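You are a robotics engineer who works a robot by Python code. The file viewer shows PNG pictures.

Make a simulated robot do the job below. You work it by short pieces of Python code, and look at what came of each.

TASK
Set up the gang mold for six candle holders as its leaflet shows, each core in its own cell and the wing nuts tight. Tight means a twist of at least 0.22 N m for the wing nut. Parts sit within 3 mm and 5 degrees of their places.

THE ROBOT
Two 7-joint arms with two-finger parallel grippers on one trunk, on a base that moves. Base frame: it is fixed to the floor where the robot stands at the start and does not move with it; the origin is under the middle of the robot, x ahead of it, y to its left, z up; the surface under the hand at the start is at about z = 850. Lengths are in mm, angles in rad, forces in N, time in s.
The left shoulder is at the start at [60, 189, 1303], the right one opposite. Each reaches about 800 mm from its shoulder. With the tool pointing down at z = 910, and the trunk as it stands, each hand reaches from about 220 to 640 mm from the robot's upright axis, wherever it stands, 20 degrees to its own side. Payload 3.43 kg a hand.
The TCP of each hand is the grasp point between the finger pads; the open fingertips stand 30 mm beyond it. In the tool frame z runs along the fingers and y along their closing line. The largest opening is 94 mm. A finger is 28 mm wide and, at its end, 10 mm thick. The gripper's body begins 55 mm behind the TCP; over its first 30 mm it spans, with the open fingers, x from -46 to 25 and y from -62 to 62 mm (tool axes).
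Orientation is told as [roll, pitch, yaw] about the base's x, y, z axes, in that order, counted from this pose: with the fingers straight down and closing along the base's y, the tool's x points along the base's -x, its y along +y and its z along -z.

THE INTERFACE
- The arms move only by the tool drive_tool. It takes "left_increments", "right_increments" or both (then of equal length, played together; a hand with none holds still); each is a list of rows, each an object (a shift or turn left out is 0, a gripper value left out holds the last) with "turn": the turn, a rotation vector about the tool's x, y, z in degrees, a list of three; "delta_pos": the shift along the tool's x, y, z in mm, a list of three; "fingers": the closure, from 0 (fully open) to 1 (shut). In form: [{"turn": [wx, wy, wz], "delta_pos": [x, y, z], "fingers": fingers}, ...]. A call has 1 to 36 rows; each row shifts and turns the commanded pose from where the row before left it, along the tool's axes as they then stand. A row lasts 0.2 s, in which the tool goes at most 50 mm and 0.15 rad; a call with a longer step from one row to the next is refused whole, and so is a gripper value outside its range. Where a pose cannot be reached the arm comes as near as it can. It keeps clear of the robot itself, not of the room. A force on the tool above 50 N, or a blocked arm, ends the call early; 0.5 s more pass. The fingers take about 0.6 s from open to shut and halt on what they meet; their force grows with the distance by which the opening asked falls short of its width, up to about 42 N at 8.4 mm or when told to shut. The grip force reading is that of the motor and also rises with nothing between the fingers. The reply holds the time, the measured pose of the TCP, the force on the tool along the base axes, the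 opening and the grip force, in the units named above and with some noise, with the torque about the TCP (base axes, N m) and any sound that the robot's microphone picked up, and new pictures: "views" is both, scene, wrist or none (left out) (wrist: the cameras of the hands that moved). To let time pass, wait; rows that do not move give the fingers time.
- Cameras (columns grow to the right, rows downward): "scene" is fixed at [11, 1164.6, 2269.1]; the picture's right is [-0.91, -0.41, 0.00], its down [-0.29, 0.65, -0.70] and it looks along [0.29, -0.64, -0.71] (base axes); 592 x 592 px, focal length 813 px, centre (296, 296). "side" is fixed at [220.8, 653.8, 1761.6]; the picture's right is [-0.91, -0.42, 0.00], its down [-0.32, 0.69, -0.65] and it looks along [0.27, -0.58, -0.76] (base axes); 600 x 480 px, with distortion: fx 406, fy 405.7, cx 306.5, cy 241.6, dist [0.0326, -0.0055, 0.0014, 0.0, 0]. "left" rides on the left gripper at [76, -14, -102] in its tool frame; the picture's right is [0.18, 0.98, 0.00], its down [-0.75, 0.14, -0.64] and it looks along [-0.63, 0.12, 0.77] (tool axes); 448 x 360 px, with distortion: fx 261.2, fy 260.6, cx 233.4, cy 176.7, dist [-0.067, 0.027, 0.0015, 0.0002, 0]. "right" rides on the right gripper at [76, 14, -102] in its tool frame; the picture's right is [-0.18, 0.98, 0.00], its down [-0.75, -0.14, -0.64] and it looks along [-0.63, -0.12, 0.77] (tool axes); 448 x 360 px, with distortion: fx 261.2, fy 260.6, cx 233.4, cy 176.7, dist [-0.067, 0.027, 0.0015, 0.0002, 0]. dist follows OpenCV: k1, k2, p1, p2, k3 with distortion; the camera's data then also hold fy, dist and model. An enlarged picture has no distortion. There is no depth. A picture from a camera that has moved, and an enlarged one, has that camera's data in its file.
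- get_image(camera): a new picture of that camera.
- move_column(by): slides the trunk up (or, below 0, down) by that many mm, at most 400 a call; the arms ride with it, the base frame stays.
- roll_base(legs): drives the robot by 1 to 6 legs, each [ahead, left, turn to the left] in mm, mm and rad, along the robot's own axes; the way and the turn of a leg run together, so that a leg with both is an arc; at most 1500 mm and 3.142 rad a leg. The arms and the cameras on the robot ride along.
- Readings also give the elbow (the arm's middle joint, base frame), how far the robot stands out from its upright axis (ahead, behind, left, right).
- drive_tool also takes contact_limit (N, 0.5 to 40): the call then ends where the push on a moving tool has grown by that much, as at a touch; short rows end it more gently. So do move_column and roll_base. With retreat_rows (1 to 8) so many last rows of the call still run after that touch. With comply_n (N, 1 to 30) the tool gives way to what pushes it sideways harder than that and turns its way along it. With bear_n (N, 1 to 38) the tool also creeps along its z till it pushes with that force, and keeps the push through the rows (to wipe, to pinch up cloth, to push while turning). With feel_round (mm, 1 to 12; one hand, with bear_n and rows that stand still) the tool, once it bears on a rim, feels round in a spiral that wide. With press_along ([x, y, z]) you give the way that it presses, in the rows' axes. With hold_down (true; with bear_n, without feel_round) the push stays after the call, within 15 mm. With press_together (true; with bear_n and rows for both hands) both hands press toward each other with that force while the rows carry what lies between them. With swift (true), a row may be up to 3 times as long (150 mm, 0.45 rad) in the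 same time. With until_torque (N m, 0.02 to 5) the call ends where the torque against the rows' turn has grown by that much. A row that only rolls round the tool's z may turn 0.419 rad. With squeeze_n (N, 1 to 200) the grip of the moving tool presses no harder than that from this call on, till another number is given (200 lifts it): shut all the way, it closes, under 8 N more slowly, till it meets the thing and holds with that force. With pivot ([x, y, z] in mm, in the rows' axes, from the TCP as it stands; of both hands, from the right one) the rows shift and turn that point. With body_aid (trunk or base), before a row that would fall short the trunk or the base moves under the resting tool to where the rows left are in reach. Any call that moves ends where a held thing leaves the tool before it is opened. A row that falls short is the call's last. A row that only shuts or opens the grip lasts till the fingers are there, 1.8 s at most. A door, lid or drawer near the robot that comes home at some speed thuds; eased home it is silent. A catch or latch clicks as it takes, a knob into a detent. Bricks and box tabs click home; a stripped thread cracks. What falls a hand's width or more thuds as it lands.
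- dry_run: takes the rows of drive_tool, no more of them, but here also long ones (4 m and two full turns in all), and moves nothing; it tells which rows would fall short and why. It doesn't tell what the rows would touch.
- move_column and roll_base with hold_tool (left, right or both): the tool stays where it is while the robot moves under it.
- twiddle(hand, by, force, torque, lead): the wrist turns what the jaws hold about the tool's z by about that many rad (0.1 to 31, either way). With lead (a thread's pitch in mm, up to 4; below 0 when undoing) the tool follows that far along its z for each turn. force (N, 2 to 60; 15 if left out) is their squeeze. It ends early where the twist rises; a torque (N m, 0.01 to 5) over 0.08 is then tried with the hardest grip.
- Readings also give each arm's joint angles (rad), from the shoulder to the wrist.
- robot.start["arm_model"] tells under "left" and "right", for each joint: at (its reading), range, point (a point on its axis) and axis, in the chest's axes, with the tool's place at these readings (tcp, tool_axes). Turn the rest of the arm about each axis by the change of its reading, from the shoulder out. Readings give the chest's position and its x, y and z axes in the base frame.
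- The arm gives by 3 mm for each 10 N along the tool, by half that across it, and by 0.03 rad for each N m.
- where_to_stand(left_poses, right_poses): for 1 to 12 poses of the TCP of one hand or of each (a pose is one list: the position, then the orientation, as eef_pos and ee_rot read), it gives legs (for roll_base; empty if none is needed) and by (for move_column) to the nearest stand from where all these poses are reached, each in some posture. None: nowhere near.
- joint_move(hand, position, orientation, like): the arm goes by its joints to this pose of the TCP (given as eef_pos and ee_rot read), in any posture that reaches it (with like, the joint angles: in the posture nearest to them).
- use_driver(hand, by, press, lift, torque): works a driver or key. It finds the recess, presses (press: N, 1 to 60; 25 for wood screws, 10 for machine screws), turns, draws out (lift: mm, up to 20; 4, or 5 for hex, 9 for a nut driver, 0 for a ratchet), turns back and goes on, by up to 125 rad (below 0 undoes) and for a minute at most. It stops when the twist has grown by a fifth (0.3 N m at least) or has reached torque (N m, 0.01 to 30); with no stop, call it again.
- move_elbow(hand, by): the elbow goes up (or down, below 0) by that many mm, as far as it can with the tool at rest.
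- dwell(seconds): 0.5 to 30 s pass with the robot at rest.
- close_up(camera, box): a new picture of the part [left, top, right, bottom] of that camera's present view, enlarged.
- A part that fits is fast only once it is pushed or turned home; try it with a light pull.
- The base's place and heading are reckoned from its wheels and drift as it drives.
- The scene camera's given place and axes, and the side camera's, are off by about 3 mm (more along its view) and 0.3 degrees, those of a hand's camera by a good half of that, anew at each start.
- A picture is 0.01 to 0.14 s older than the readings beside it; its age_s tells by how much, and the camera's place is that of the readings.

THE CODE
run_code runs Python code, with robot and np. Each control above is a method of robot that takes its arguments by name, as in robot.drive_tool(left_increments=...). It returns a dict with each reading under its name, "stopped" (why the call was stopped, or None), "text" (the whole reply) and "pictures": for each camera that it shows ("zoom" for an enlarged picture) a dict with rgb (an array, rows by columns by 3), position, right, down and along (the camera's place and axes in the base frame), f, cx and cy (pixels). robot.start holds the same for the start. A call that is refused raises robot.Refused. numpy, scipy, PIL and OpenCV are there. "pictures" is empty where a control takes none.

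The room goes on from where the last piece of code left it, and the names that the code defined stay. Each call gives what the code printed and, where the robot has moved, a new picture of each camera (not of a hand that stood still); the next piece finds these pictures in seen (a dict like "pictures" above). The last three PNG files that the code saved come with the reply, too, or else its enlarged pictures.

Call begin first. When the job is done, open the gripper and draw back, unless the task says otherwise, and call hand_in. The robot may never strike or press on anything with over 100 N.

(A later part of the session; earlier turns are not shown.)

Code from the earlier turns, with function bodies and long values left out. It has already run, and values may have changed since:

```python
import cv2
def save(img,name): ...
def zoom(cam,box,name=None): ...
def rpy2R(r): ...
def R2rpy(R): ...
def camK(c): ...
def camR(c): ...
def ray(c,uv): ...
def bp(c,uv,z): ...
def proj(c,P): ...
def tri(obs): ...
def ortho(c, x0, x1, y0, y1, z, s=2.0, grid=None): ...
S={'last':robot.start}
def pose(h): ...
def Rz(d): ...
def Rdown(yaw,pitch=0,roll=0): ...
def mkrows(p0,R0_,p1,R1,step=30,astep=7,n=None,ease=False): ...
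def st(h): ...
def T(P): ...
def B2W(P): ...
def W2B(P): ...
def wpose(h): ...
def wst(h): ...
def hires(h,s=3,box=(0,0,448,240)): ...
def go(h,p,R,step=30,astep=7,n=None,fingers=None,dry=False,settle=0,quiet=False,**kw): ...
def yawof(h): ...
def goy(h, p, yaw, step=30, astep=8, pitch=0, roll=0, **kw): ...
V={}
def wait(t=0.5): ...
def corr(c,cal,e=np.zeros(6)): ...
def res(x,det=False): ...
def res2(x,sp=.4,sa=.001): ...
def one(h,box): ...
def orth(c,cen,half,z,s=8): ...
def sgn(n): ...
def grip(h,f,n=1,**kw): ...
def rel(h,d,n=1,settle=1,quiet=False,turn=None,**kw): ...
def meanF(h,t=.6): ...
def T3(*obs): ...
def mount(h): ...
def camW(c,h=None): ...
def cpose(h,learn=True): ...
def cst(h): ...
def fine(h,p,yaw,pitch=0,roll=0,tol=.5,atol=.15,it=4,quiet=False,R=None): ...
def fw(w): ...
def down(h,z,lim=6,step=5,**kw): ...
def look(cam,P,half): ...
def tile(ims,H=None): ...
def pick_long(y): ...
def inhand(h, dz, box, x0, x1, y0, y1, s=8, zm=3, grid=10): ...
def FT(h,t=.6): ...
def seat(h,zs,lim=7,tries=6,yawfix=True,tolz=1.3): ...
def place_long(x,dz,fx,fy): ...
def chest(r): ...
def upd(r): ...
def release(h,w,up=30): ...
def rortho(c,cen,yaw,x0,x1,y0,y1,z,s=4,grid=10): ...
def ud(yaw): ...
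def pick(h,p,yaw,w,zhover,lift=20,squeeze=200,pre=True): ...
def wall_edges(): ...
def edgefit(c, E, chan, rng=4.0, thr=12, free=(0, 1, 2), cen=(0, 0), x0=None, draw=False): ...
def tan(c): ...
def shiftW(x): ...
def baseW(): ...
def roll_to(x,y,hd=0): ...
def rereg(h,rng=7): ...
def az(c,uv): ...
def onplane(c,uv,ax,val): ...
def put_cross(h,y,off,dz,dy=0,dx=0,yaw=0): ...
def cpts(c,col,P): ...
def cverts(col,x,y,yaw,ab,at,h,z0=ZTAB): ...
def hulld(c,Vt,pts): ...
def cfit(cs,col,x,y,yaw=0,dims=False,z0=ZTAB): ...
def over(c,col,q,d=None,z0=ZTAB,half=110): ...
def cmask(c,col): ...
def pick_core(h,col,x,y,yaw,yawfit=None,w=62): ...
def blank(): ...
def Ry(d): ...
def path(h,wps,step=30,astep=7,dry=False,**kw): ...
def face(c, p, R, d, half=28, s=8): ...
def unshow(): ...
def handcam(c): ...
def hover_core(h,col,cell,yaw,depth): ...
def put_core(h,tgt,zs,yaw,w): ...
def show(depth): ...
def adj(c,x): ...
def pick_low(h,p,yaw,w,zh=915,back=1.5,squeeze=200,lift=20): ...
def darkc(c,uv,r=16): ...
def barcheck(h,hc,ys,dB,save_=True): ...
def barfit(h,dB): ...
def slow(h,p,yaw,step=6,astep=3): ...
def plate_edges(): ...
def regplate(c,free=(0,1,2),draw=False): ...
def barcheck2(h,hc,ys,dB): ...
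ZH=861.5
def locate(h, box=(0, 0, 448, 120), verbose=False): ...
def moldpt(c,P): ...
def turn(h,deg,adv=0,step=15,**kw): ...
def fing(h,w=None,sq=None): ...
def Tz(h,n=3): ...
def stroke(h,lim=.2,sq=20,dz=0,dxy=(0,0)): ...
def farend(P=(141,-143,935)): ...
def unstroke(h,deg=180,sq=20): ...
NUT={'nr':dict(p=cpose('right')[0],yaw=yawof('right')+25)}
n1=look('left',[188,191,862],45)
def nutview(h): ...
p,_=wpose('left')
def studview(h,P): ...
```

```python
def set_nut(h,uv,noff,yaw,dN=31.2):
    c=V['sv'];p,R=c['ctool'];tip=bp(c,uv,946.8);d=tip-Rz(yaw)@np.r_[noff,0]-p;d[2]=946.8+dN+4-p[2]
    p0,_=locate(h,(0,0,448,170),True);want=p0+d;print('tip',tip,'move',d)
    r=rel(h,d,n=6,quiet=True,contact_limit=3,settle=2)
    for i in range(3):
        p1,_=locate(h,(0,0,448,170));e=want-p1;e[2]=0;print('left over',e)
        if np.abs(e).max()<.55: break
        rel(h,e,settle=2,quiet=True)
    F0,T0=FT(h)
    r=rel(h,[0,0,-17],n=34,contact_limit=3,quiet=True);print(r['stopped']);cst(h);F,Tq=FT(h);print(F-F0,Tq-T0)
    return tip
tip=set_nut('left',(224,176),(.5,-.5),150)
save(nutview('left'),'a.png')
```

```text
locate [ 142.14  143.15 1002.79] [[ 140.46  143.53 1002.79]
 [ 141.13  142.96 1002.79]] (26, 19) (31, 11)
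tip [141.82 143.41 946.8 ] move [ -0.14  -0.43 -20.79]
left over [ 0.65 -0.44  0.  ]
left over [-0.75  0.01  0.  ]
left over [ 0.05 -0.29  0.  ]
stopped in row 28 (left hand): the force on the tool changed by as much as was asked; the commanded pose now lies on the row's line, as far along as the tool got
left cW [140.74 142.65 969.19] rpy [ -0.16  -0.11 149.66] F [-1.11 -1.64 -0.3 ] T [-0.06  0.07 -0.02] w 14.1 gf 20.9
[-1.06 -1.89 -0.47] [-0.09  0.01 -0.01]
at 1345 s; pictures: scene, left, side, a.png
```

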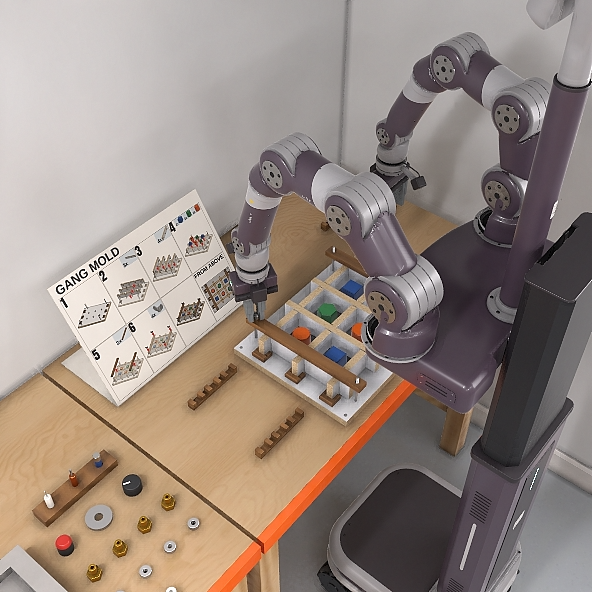

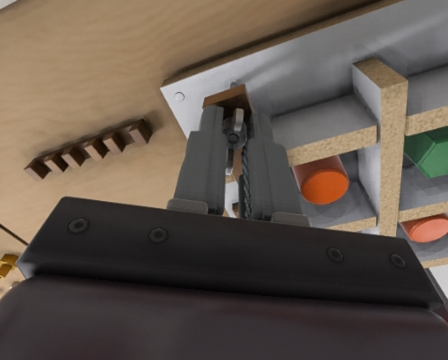

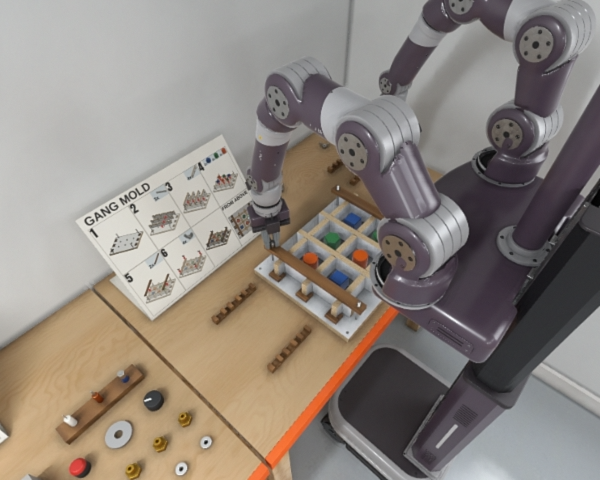

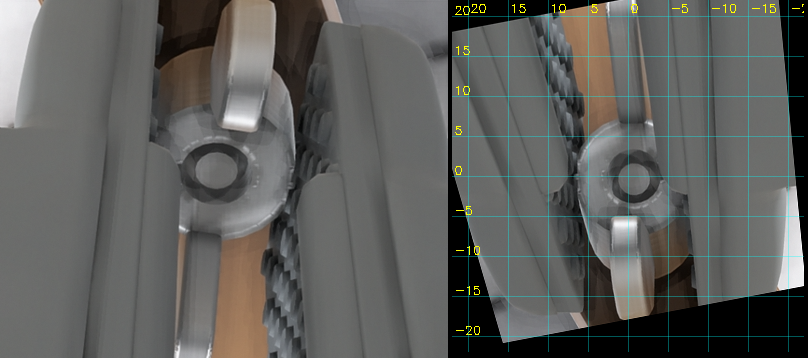

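```python
def start_nut(h,deg=300):
    rel(h,[0,0,-1.0],n=2,quiet=True)
    r=turn(h,deg,.8,step=9,until_torque=.2);cst(h);t,F=Tz(h,2);print('start',round(t,3),F);return F
F=start_nut('left')
ims=[farend((-141,143,935))]
for i in range(5):
    r,F=stroke('left',lim=.15,dz=1.5 if i==0 else 0,dxy=np.clip(F[:2]*.08,-.6,.6))
    if i>=3: ims.append(farend((-141,143,935)))
    if r['stopped']:break
save(tile(ims+[nutview('left')]),'a.png')
```

```text
left cW [142.74 142.01 967.09] rpy [  -0.07    0.05 -150.37] F [ 2.56 -2.21 -0.6 ] T [-0.04 -0.01  0.04] w 13.3 gf 18.0
start 0.005 [ 3.16 -1.44 -0.9 ]
turned 180.1 Tz 0.025 F [ 0.97  0.1  -0.08] w 13.5 13.5 gf 17.8 z 968.8
turned 180.3 Tz 0.0 F [ 0.57 -3.87  0.26] w 13.2 13.2 gf 17.6 z 968.3
turned 180.0 Tz -0.02 F [-0.83 -1.12  0.24] w 13.5 13.5 gf 17.7 z 968.8
turned 180.0 Tz -0.025 F [1.71 0.42 0.07] w 13.3 13.3 gf 18.7 z 968.0
turned 179.6 Tz -0.045 F [-1.63 -1.18 -0.19] w 13.2 13.2 gf 17.7 z 968.9
at 1429 s; pictures: scene, left, side, a.png
```

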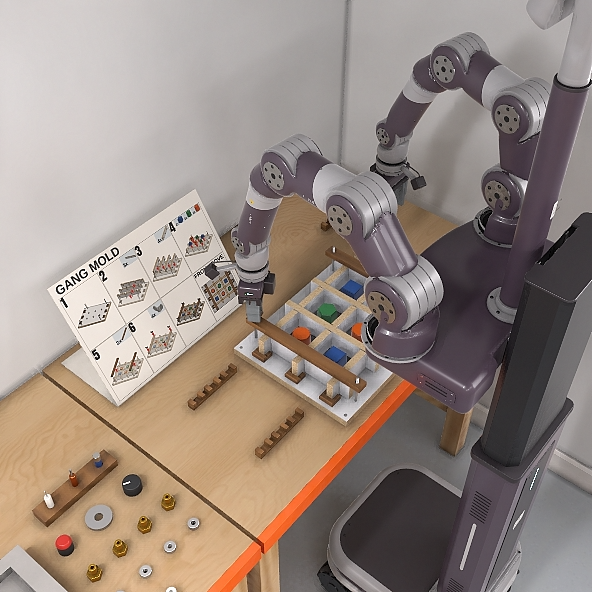

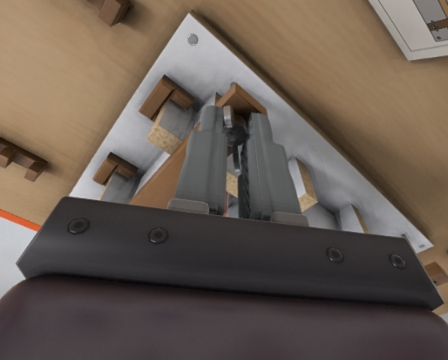

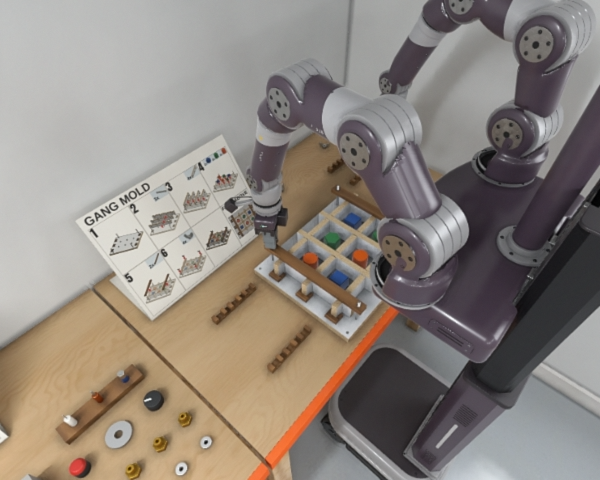

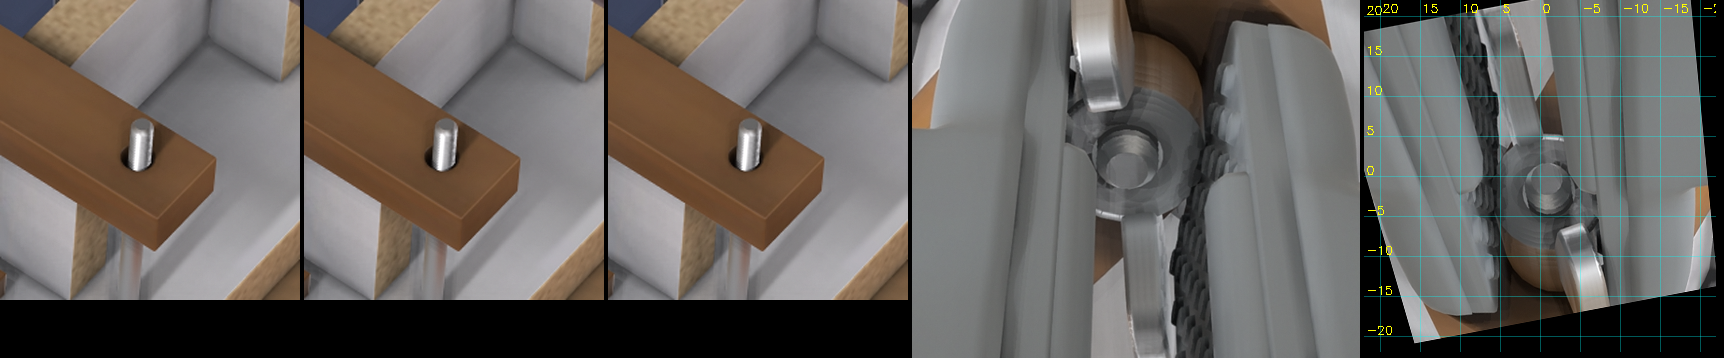

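```python
fing('left',52);turn('left',-180,step=20);fing('left',None,20);turn('left',150,step=6,until_torque=.15);print(Tz('left',2))
save(farend((-141,143,935)),'a.png')
fing('left',52);NUT['fl']=dict(p=cpose('left')[0],yaw=yawof('left')+15);print(NUT)
r=rel('left',[0,0,45],n=8,contact_limit=5)
goy('left',[60,300,1080],0,fingers=0,quiet=True);goy('left',[-100,430,1100],0,quiet=True)
roll_to(-185,0)
goy('right',[335,-355,965],0,quiet=True);wait();n1=look('right',[370,-365,862],45)
ZH=860.6
save(tile([ortho(n1,340,400,-395,-335,ZH,7,5),ortho(n1,340,400,-395,-335,870,7,5)]),'b.png')
```

```text
(np.float64(-0.025), array([1.68, 0.64, 0.09]))
{'nr': {'p': array([-142.57, -144.7 ,  969.23]), 'yaw': np.float64(-92.50750226246534)}, 'fl': {'p': array([143.64, 143.97, 969.08]), 'yaw': np.float64(-104.34096720688403)}}
left t 1444.6 W [ 143.08  144.22 1014.1 ] rpy [  -0.06    0.06 -119.34] F [-0.95  0.06  0.2 ] T [-0.    0.01  0.04] w 52.3 gf 0.0 stop None
base [-183.41   -1.87   -0.85] None
at 1456 s; pictures: scene, right, left, side, a.png, b.png
```

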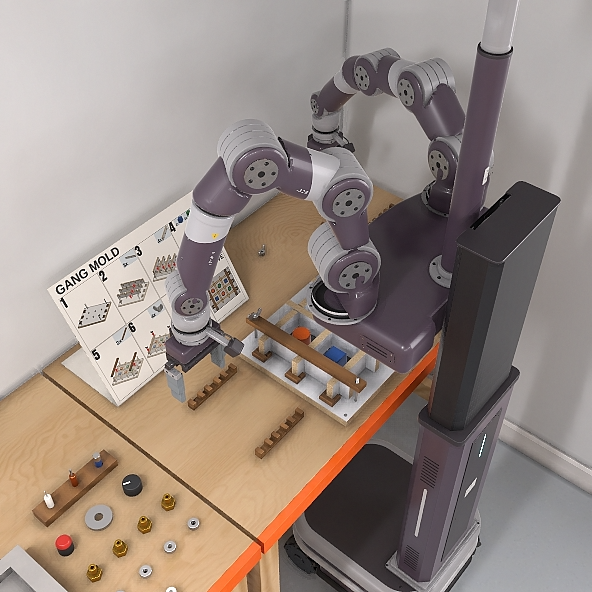

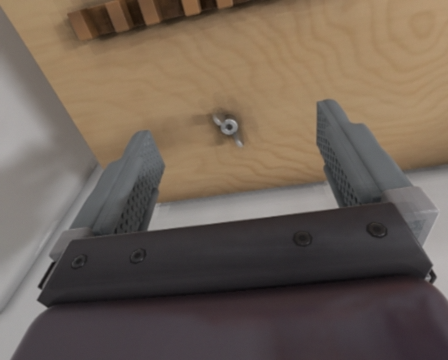

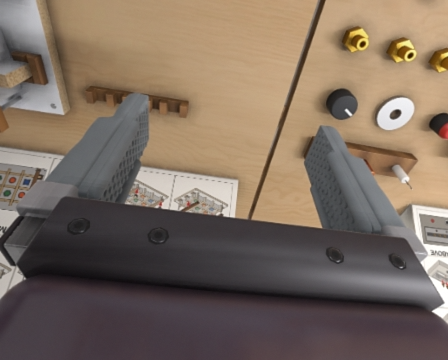

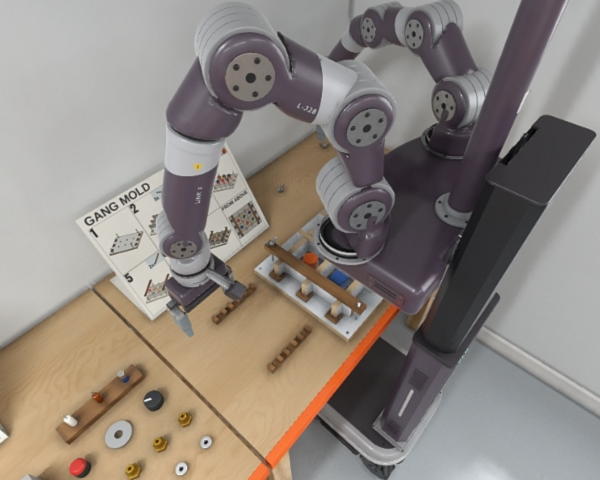

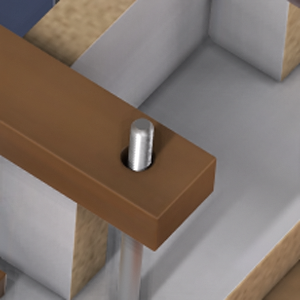

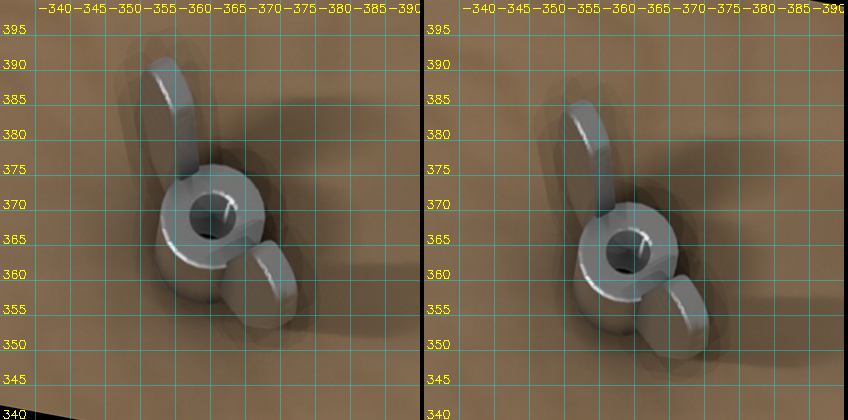

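```python
goy('right',[369,-365,940],30.8,fingers=fw(32),quiet=True)
g,zt=pick_low('right',[369.2,-365.2],30.8,32,back=1.2,squeeze=20,lift=15)
save(nutview('right'),'a.png')
slow('right',[350,-365,960],30,step=6);slow('right',[200,-380,1020],0,step=10)
goy('left',[150,150,1100],0,quiet=True);goy('left',[220,-60,1060],0,quiet=True);goy('left',[300,-85,965],0,step=15,quiet=True);wait();n1=look('left',[331,-91,862],45)
save(tile([ortho(n1,300,360,-120,-60,ZH,7,5),ortho(n1,300,360,-120,-60,870,7,5)]),'b.png')
```

```text
STOP stopped in row 11 (right hand): the forc
touch 879.9974835741059
right cW [ 368.05 -364.5   881.76] rpy [-0.08 -0.23 30.72] F [0.77 0.62 0.6 ] T [-0.01 -0.01  0.02] w 13.8 gf 20.3
load (array([-0.06,  0.02, -0.25]), array([-0.  ,  0.  ,  0.02])) 13.8
at 1487 s; pictures: scene, right, left, side, a.png, b.png
```

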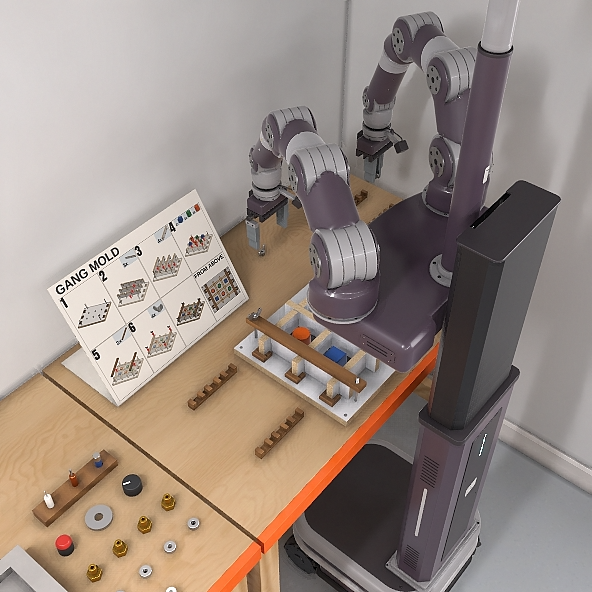

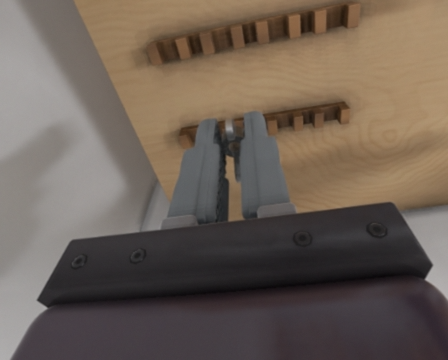

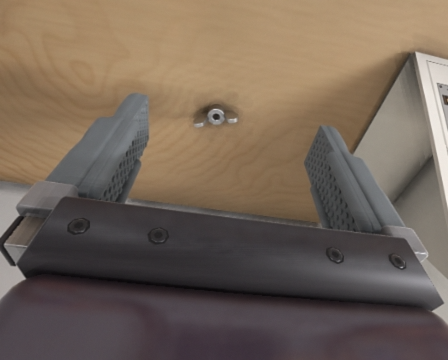

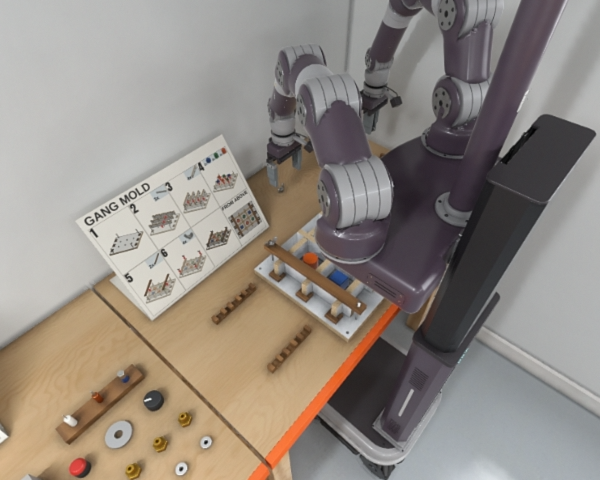

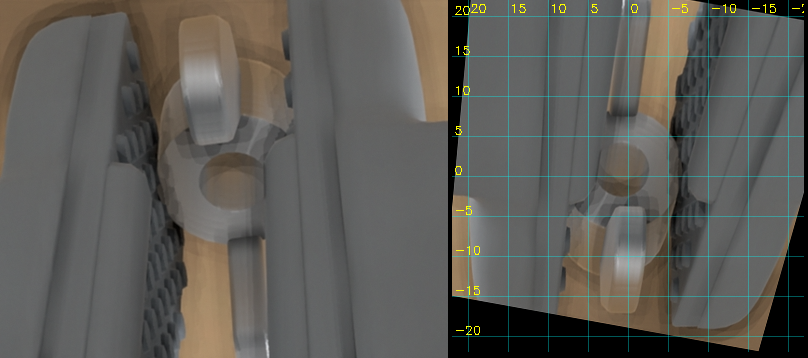

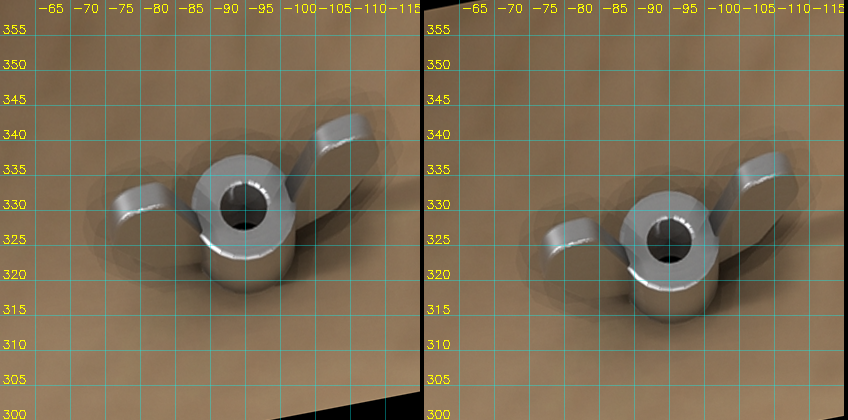

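```python
goy('left',[300,-100,965],108.5,fingers=fw(32),quiet=True);goy('left',[330.6,-94.8,935],108.5,step=10,quiet=True)
g,zt=pick_low('left',[330.6,-94.8],108.5,32,back=1.2,squeeze=20,lift=15)
save(nutview('left'),'a.png')
slow('left',[300,-95,970],108,step=6);slow('left',[200,-60,1050],30,step=10,astep=5);slow('left',[100,300,1080],0,step=15,astep=5)
roll_to(-320,2)
slow('left',[-130,450,1100],0,step=15)
slow('right',[141.3,-143.6,1020],160,step=10,astep=6)
fine('right',[141.3,-143.6,1003],160,it=2);wait()
save(studview('right',[141.3,-143.6,946.8]),'b.png')
```

```text
STOP stopped in row 9 (left hand): the force 
touch 880.2517858725599
left cW [329.72 -94.67 882.84] rpy [ -0.28  -0.06 108.51] F [-0.46 -0.23  0.2 ] T [ 0.03  0.02 -0.01] w 14.0 gf 21.0
load (array([-0.17,  0.25, -0.51]), array([-0.02,  0.01,  0.  ])) 14.0
base [-313.95    4.22   -0.68] None
right cW [ 142.28 -143.46 1003.65] rpy [ -0.22   0.03 160.01] F [ 0.07  0.12 -0.2 ] T [-0.01 -0.   -0.03] w 13.8 gf 20.4
at 1532 s; pictures: scene, right, left, side, a.png, b.png
```

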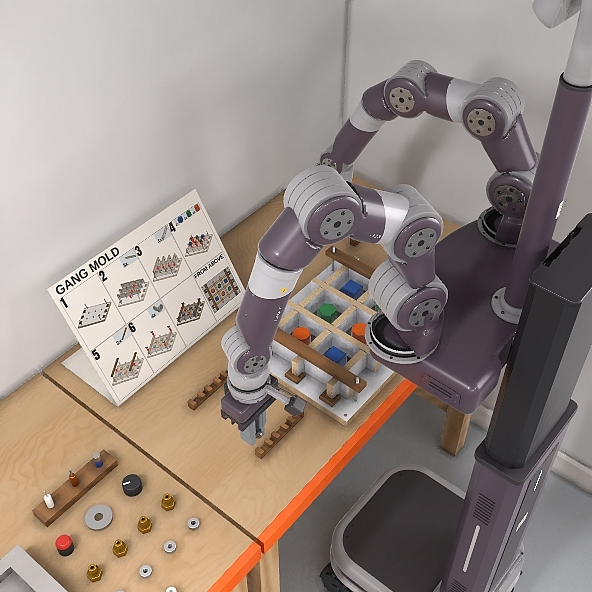

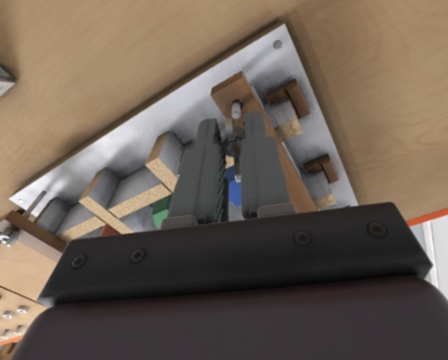

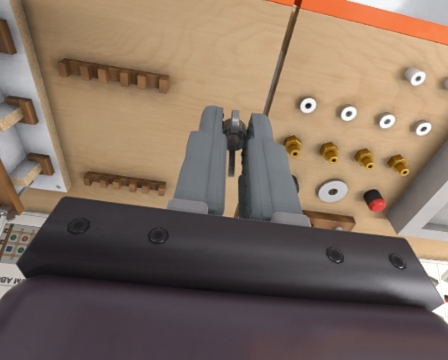

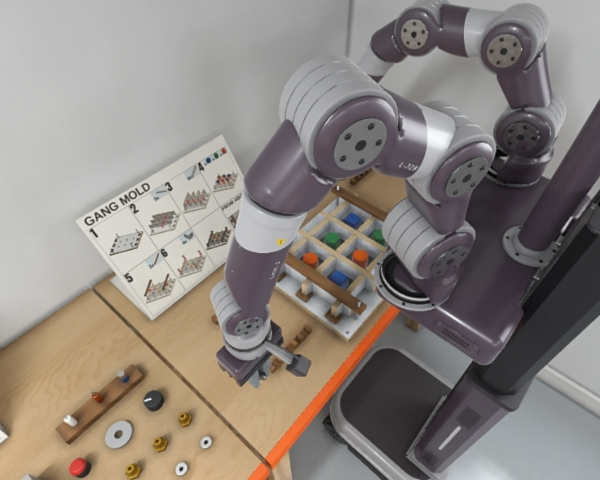

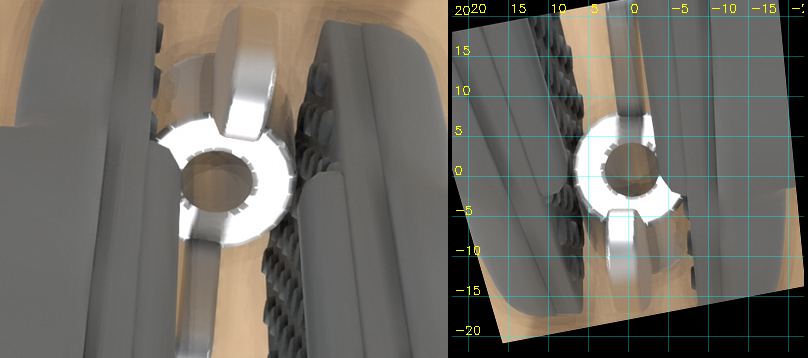

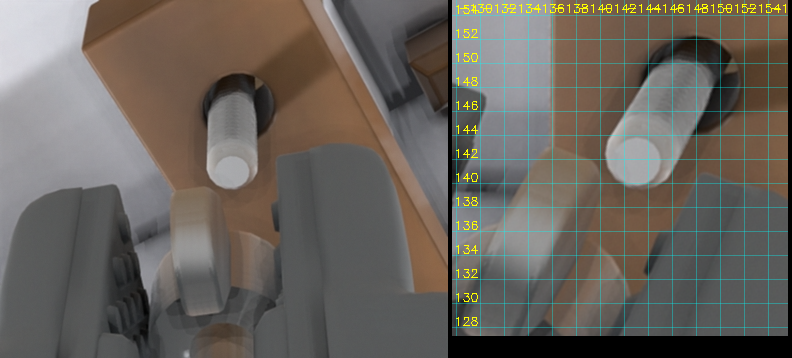

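```python
tip=set_nut('right',(233,172),(.8,.8),160)
save(nutview('right'),'a.png')
```

```text
locate [ 142.21 -143.53 1003.73] [[ 140.88 -141.91 1003.73]] 0 (57, 32)
tip [ 141.72 -145.1   946.8 ] move [  0.53  -1.09 -21.73]
left over [1.26 0.02 0.  ]
left over [ 0.32 -0.91  0.  ]
left over [-0.12  0.01  0.  ]
stopped in row 14 (right hand): the force on the tool changed by as much as was asked; the commanded pose now lies on the row's line, as far along as the tool got
right cW [ 142.95 -145.46  975.09] rpy [ -0.14  -0.01 160.03] F [-1.37 -0.68 -0.9 ] T [-0.05  0.06 -0.02] w 13.8 gf 20.7
[-0.99 -0.3  -0.39] [-0.01  0.04  0.03]
at 1541 s; pictures: scene, right, side, a.png
```

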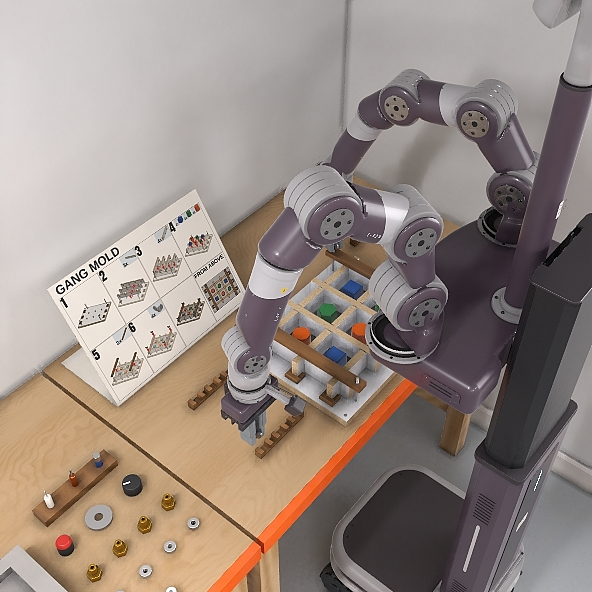

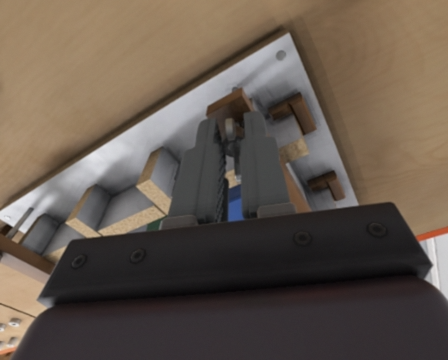

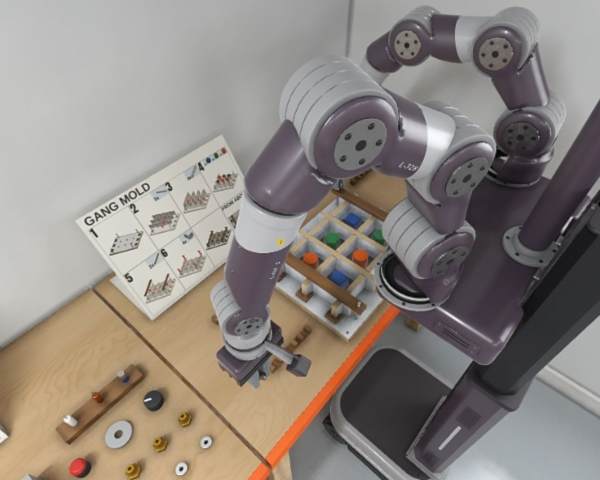

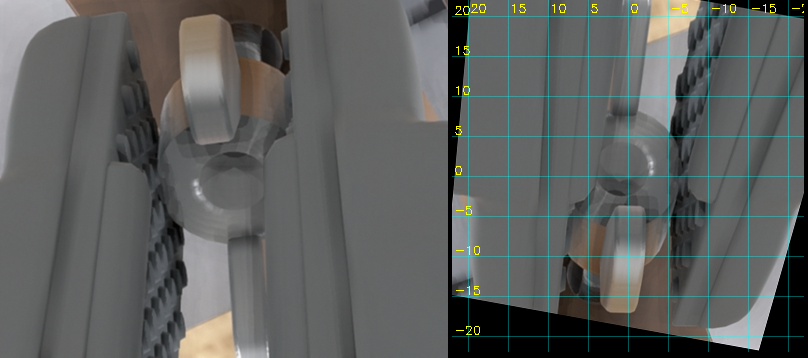

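```python
def ease_down(h,zt=970.3,tries=5):
    for i in range(tries):
        F,_=FT(h);d=np.r_[np.clip(F[:2]*.4,-.7,.7),0];rel(h,d,settle=2,quiet=True)
        z=cpose(h)[0][2];r=rel(h,[0,0,965.5-z],n=max(2,int((z-965.5)*2)),contact_limit=3.5,quiet=True);cst(h)
        if cpose(h)[0][2]<zt: return True
    return False
print(ease_down('right'));save(nutview('right'),'a.png')
```

```text
right cW [ 142.35 -144.64  968.16] rpy [ -0.25   0.03 160.09] F [ 0.43  1.88 -0.4 ] T [ 0.02 -0.04  0.02] w 13.8 gf 20.3
True
at 1546 s; pictures: scene, right, side, a.png
```

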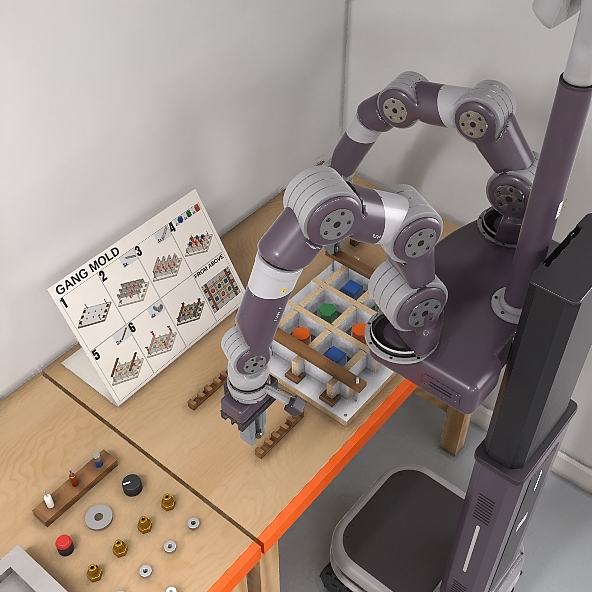

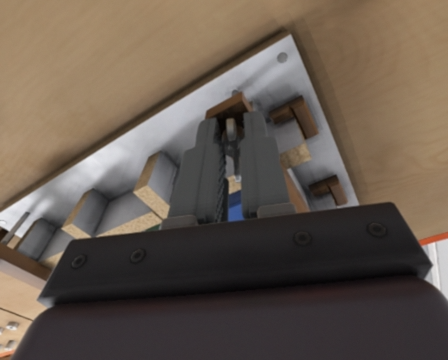

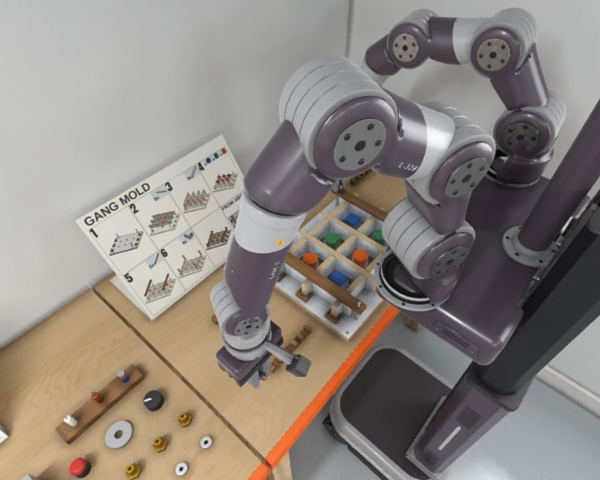

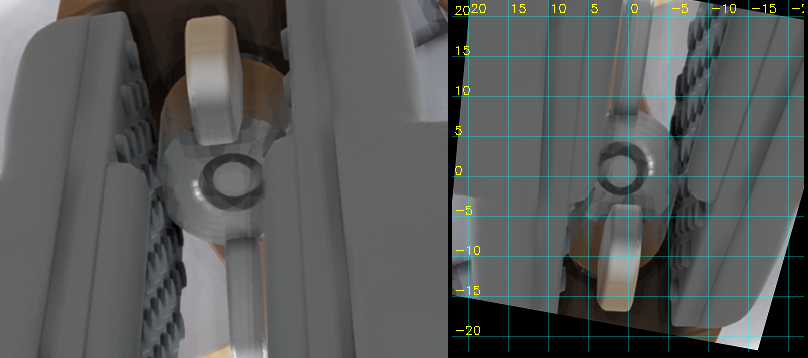

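```python
F=start_nut('right')
for i in range(9):
    r,F=stroke('right',lim=.17,dz=1.5 if i==0 else 0,dxy=np.clip(F[:2]*.08,-.6,.6))
    if r['stopped']:break
print(i,yawof('right'))
save(tile([nutview('right'),cv2.resize(look('side',[-141,-143,935],16)['rgb'],(450,360))]),'a.png')
```

```text
right cW [ 140.98 -145.81  967.48] rpy [  -0.41    0.05 -139.81] F [-4.12 -0.07  0.  ] T [-0.08  0.12  0.04] w 13.4 gf 17.7
start 0.045 [-4.64 -0.7  -0.05]
turned 180.1 Tz 0.035 F [-2.45  2.39  0.13] w 13.6 13.6 gf 17.6 z 968.6
turned 180.1 Tz 0.025 F [-2.33  1.81 -0.06] w 13.4 13.4 gf 17.2 z 968.4
turned 180.0 Tz 0.015 F [-2.76  2.11 -0.01] w 13.2 13.2 gf 18.2 z 968.5
turned 180.2 Tz 0.035 F [-1.03  4.1   0.06] w 13.6 13.6 gf 17.3 z 968.7
turned 179.9 Tz 0.035 F [-3.55  1.46  0.16] w 13.4 13.4 gf 18.3 z 967.3
turned 180.1 Tz 0.0 F [-1.38 -0.26  0.19] w 13.1 13.1 gf 17.9 z 968.2
>> stopped in row 35 (right hand): the torque grew by the amount asked; the commanded pose is now the measured one []
turned 169.9 Tz 0.01 F [-0.22 -0.23 -0.07] w 13.6 13.5 gf 20.8 z 967.2
6 -129.02395394459487
at 1661 s; pictures: scene, right, side, a.png
```

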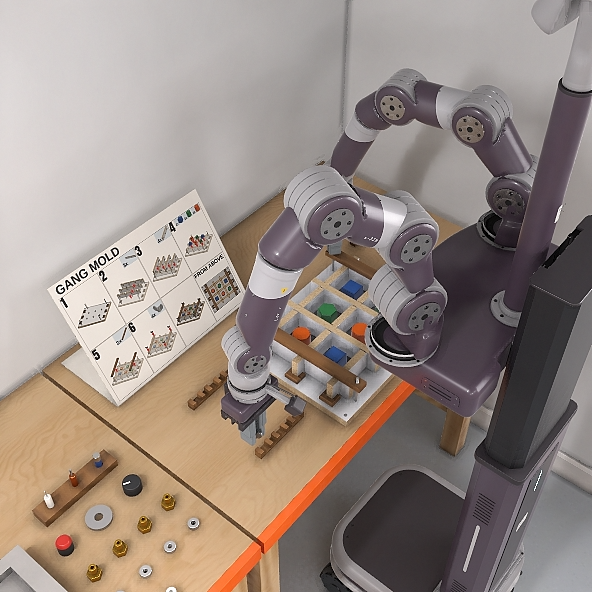

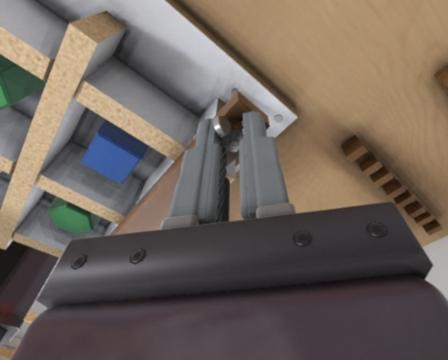

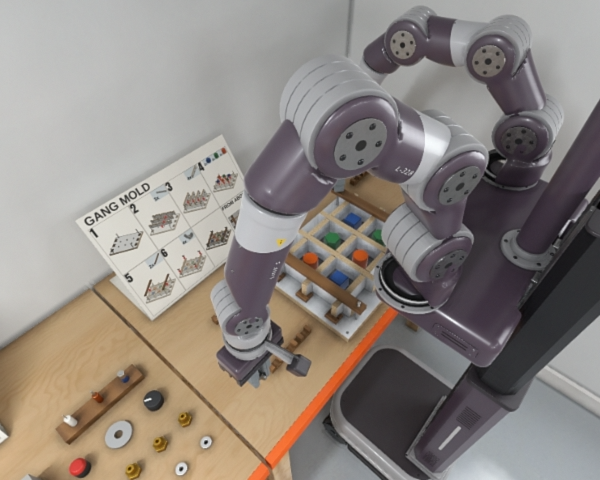

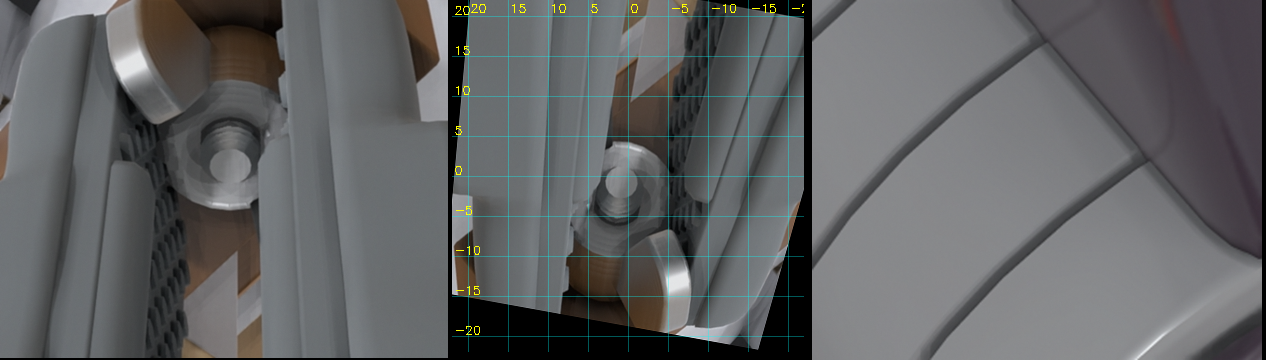

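```python
def tighten(h,goal=.36,step=2.,nmax=14):
    y0=yawof(h);out=[]
    for i in range(nmax):
        r=turn(h,step,step=step);t,F=Tz(h,2);a=(y0-yawof(h)+180)%360-180
        out.append((round(a,1),round(float(t),3),S['last'][h+'_width']))
        if t>=goal:
            t,F=Tz(h,5);out.append(('hold',round(float(t),3)))
            if t>=goal-.02: break
    print(out,F);return t
t=tighten('right');print(S['last']['text'][-200:]);save(nutview('right'),'a.png')
```

```text
[(np.float64(1.9), 0.085, 13.5), (np.float64(3.7), 0.09, 13.5), (np.float64(5.7), 0.06, 13.5), (np.float64(7.8), 0.115, 13.5), (np.float64(9.8), 0.07, 13.5), (np.float64(11.6), 0.085, 13.5), (np.float64(14.0), 0.08, 13.6), (np.float64(15.9), 0.09, 13.5), (np.float64(17.7), 0.065, 13.5), (np.float64(19.8), 0.1, 13.6), (np.float64(21.8), 0.065, 13.6), (np.float64(23.7), 0.09, 13.6), (np.float64(25.7), 0.065, 13.6), (np.float64(28.0), 0.065, 13.6)] [-1.52 -0.77  0.21]
 heading: [121.9, 52.5, -0.274]
stands out: [563.0, 241.0, 505.0, 261.0]
chest position: [119.4, 50.7, 1297.8]
chest axes: [[0.9625, -0.2712, -0.001], [0.2712, 0.9625, -0.0008], [0.0012, 0.0005, 1.0]]
at 1682 s; pictures: scene, right, side, a.png
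```

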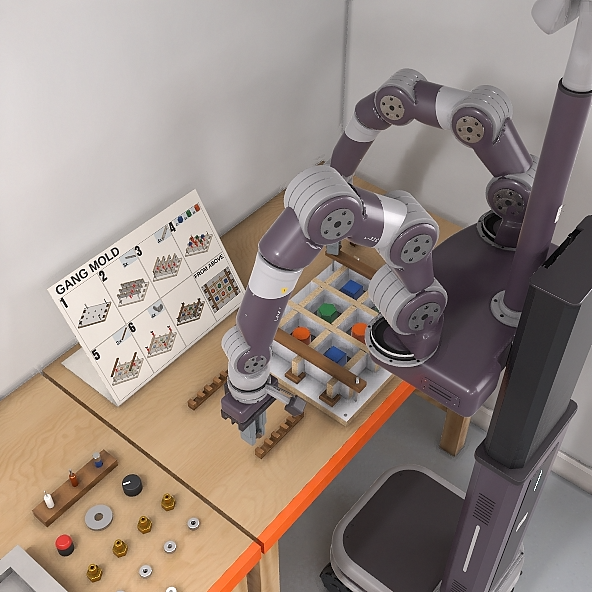

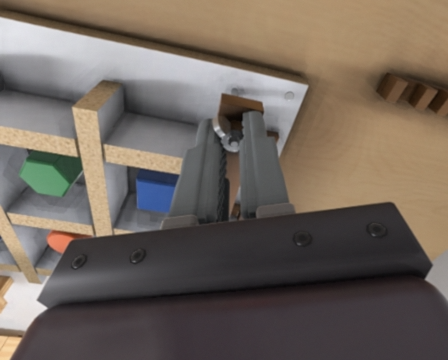

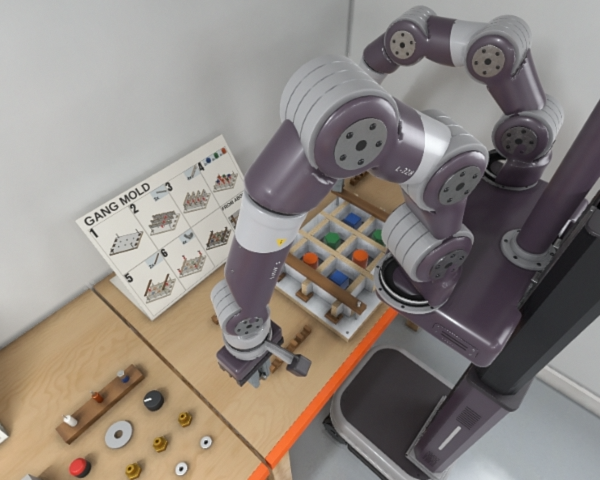

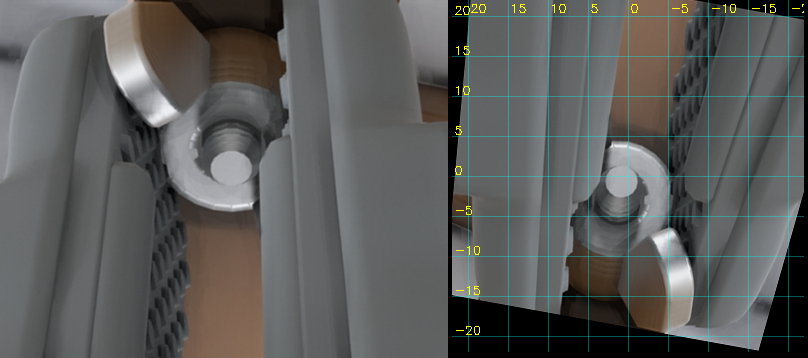

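```python
wst('right'); wst('left')
fing('right',52);turn('right',-180,step=20);fing('right',None,25)
y0=yawof('right');print('zero',Tz('right',2))
for i in range(12):
    r=turn('right',15,step=3,until_torque=.3);t,F=Tz('right',2)
    print(round((y0-yawof('right'))%360,1),round(float(t),3),F,S['last']['right_width'],S['last']['right_grip_force'])
    if r['stopped'] or t>.25: break
save(nutview('right'),'a.png')
```

```text
right t 1682.3 W [ 141.75 -143.34  967.2 ] rpy [  -0.23    0.   -156.98] F [-1.36 -1.09 -0.6 ] T [ 0.06 -0.    0.04] w 13.6 gf 20.9 stop None
left t 1682.3 W [-129.37  451.21 1099.9 ] rpy [-0.23  0.17 -0.05] F [ 0.29  0.08 -0.4 ] T [ 0.01  0.   -0.01] w 13.9 gf 19.7 stop None
zero (np.float64(0.05500000000000001), array([-0.73, -0.18,  0.03]))
15.0 0.1 [-0.51 -0.54  0.08] 13.1 24.9
29.9 0.1 [-1.94 -0.98  0.03] 13.1 24.7
45.1 0.11 [-1.71 -1.02  0.01] 13.1 24.3
59.7 0.145 [1.98 1.43 0.02] 13.1 25.0
74.8 0.155 [2.1  1.31 0.19] 13.2 25.2
>> stopped in row 3 (right hand): the torque grew by the amount asked; the commanded pose is now the measured one []
76.8 0.245 [ 2.05  1.42 -0.08] 13.2 25.0
at 1707 s; pictures: scene, right, side, a.png
```

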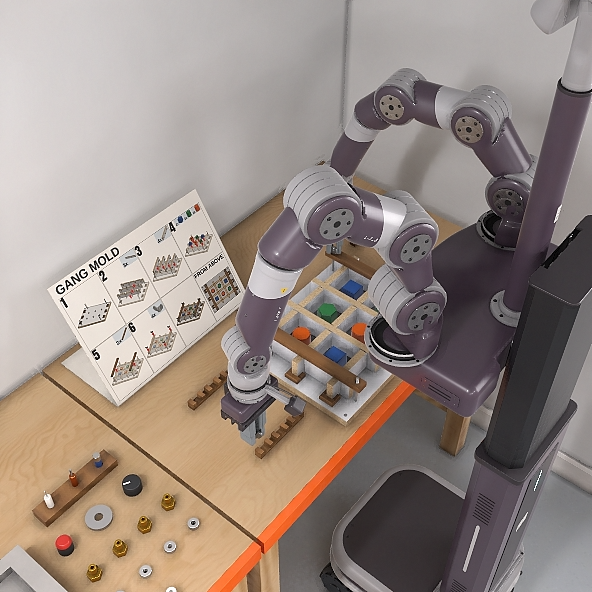

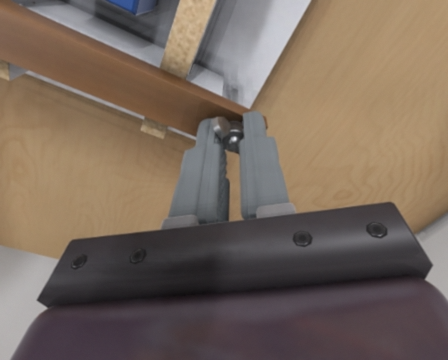

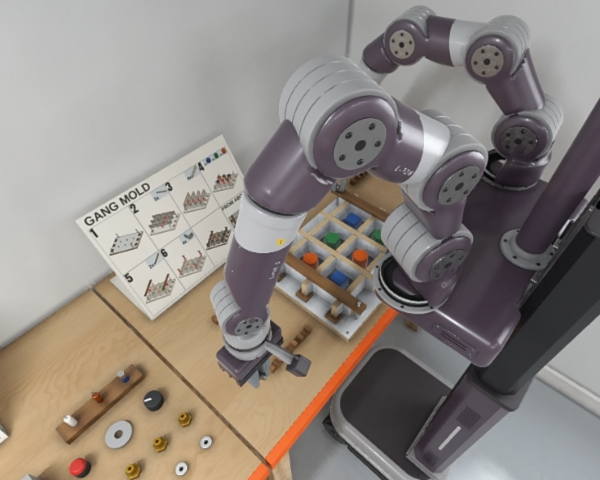

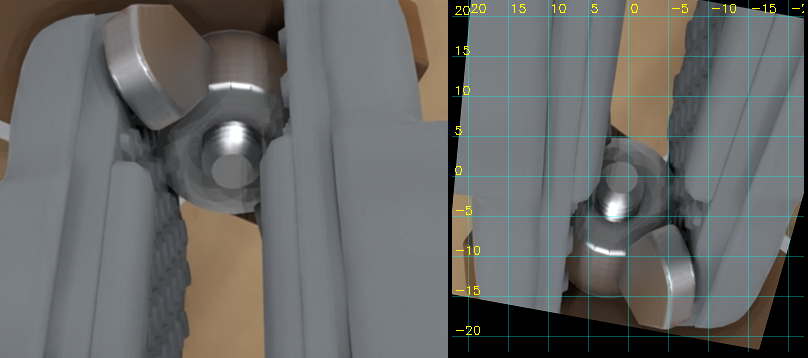

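```python
def tighten(h,goal=.36,step=1.,nmax=14):
    y0=yawof(h);out=[]
    for i in range(nmax):
        r=turn(h,step,step=step);t,F=Tz(h,2);a=(y0-yawof(h)+180)%360-180
        out.append((round(float(a),1),round(float(t),3),S['last'][h+'_width']))
        if t>=goal:
            t,F=Tz(h,5);out.append(('hold',round(float(t),3)))
            if t>=goal-.03: break
    print(out,F);return t
t=tighten('right',nmax=12);print(S['last']['text'][-120:]);save(nutview('right'),'a.png')
```

```text
[(0.6, 0.58, 13.7), ('hold', 0.544)] [ 2.18  1.18 -0.05]
sition: [120.7, 50.4, 1298.5]
chest axes: [[0.9625, -0.2712, -0.0017], [0.2712, 0.9625, -0.0011], [0.0019, 0.0006, 1.0]]
at 1711 s; pictures: scene, side, a.png
```

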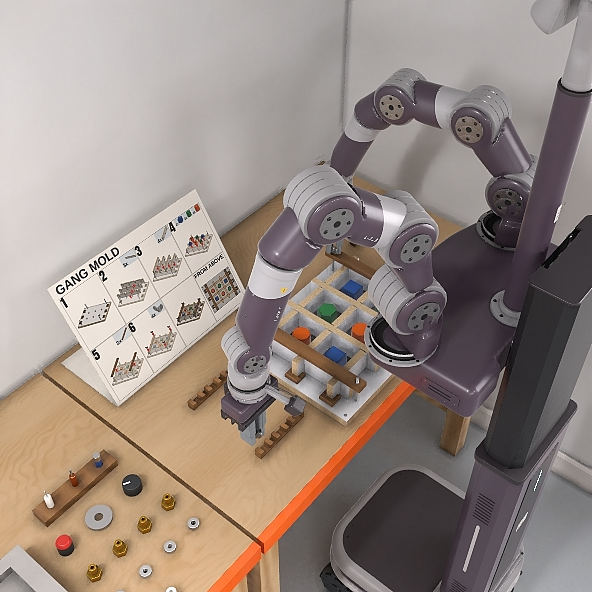

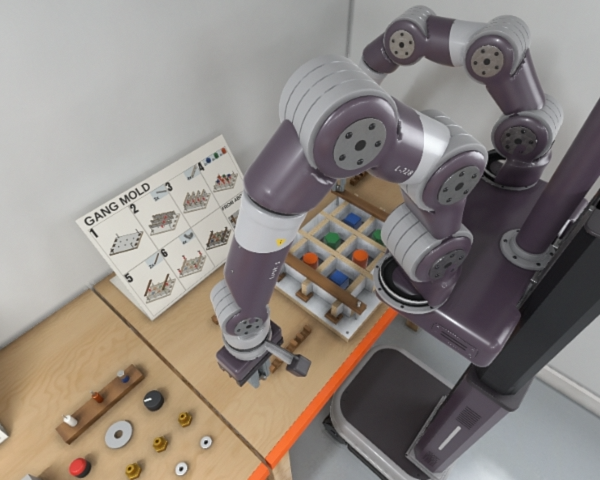

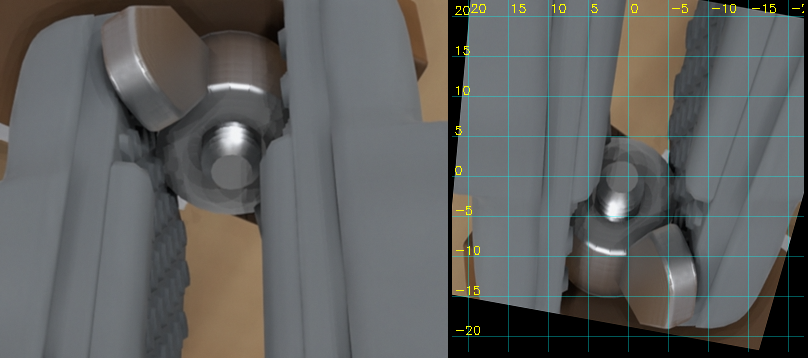

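```python
def letgo(h,key,lag=25):
    turn(h,-1.2,step=1.2);fing(h,52)
    NUT[key]=dict(p=cpose(h)[0],yaw=yawof(h)+lag)
    r=rel(h,[0,0,45],n=8,contact_limit=5);assert not r['stopped']
letgo('right','fr')
goy('right',[80,-300,1060],0,fingers=0,quiet=True)
slow('left',[-30,380,1080],0,step=15)
roll_to(-440,2)
slow('left',[-141.3,160,1030],40,step=12,astep=5)
slow('left',[-141.3,143.6,1015],145,step=10,astep=6)
goy('left',[-141.3,143.6,970],-160,dry=True,astep=10)
fine('left',[-141.3,143.6,1003],145,it=2);wait()
save(nutview('left'),'a.png');save(studview('left',[-141.3,143.6,946.8]),'b.png')
```

```text
right t 1714.6 W [ 141.94 -143.29 1013.4 ] rpy [  0.06   0.06 -54.25] F [ 0.68 -0.23  0.1 ] T [-0.01  0.02  0.01] w 52.2 gf 0.1 stop None
base [-441.61   -3.11   -0.74] None
every row is in reach
left cW [-140.7   144.81 1004.14] rpy [  0.     0.08 145.31] F [ 0.22 -0.04 -0.6 ] T [0.   0.03 0.  ] w 13.9 gf 20.2
at 1733 s; pictures: scene, right, left, side, a.png, b.png
```

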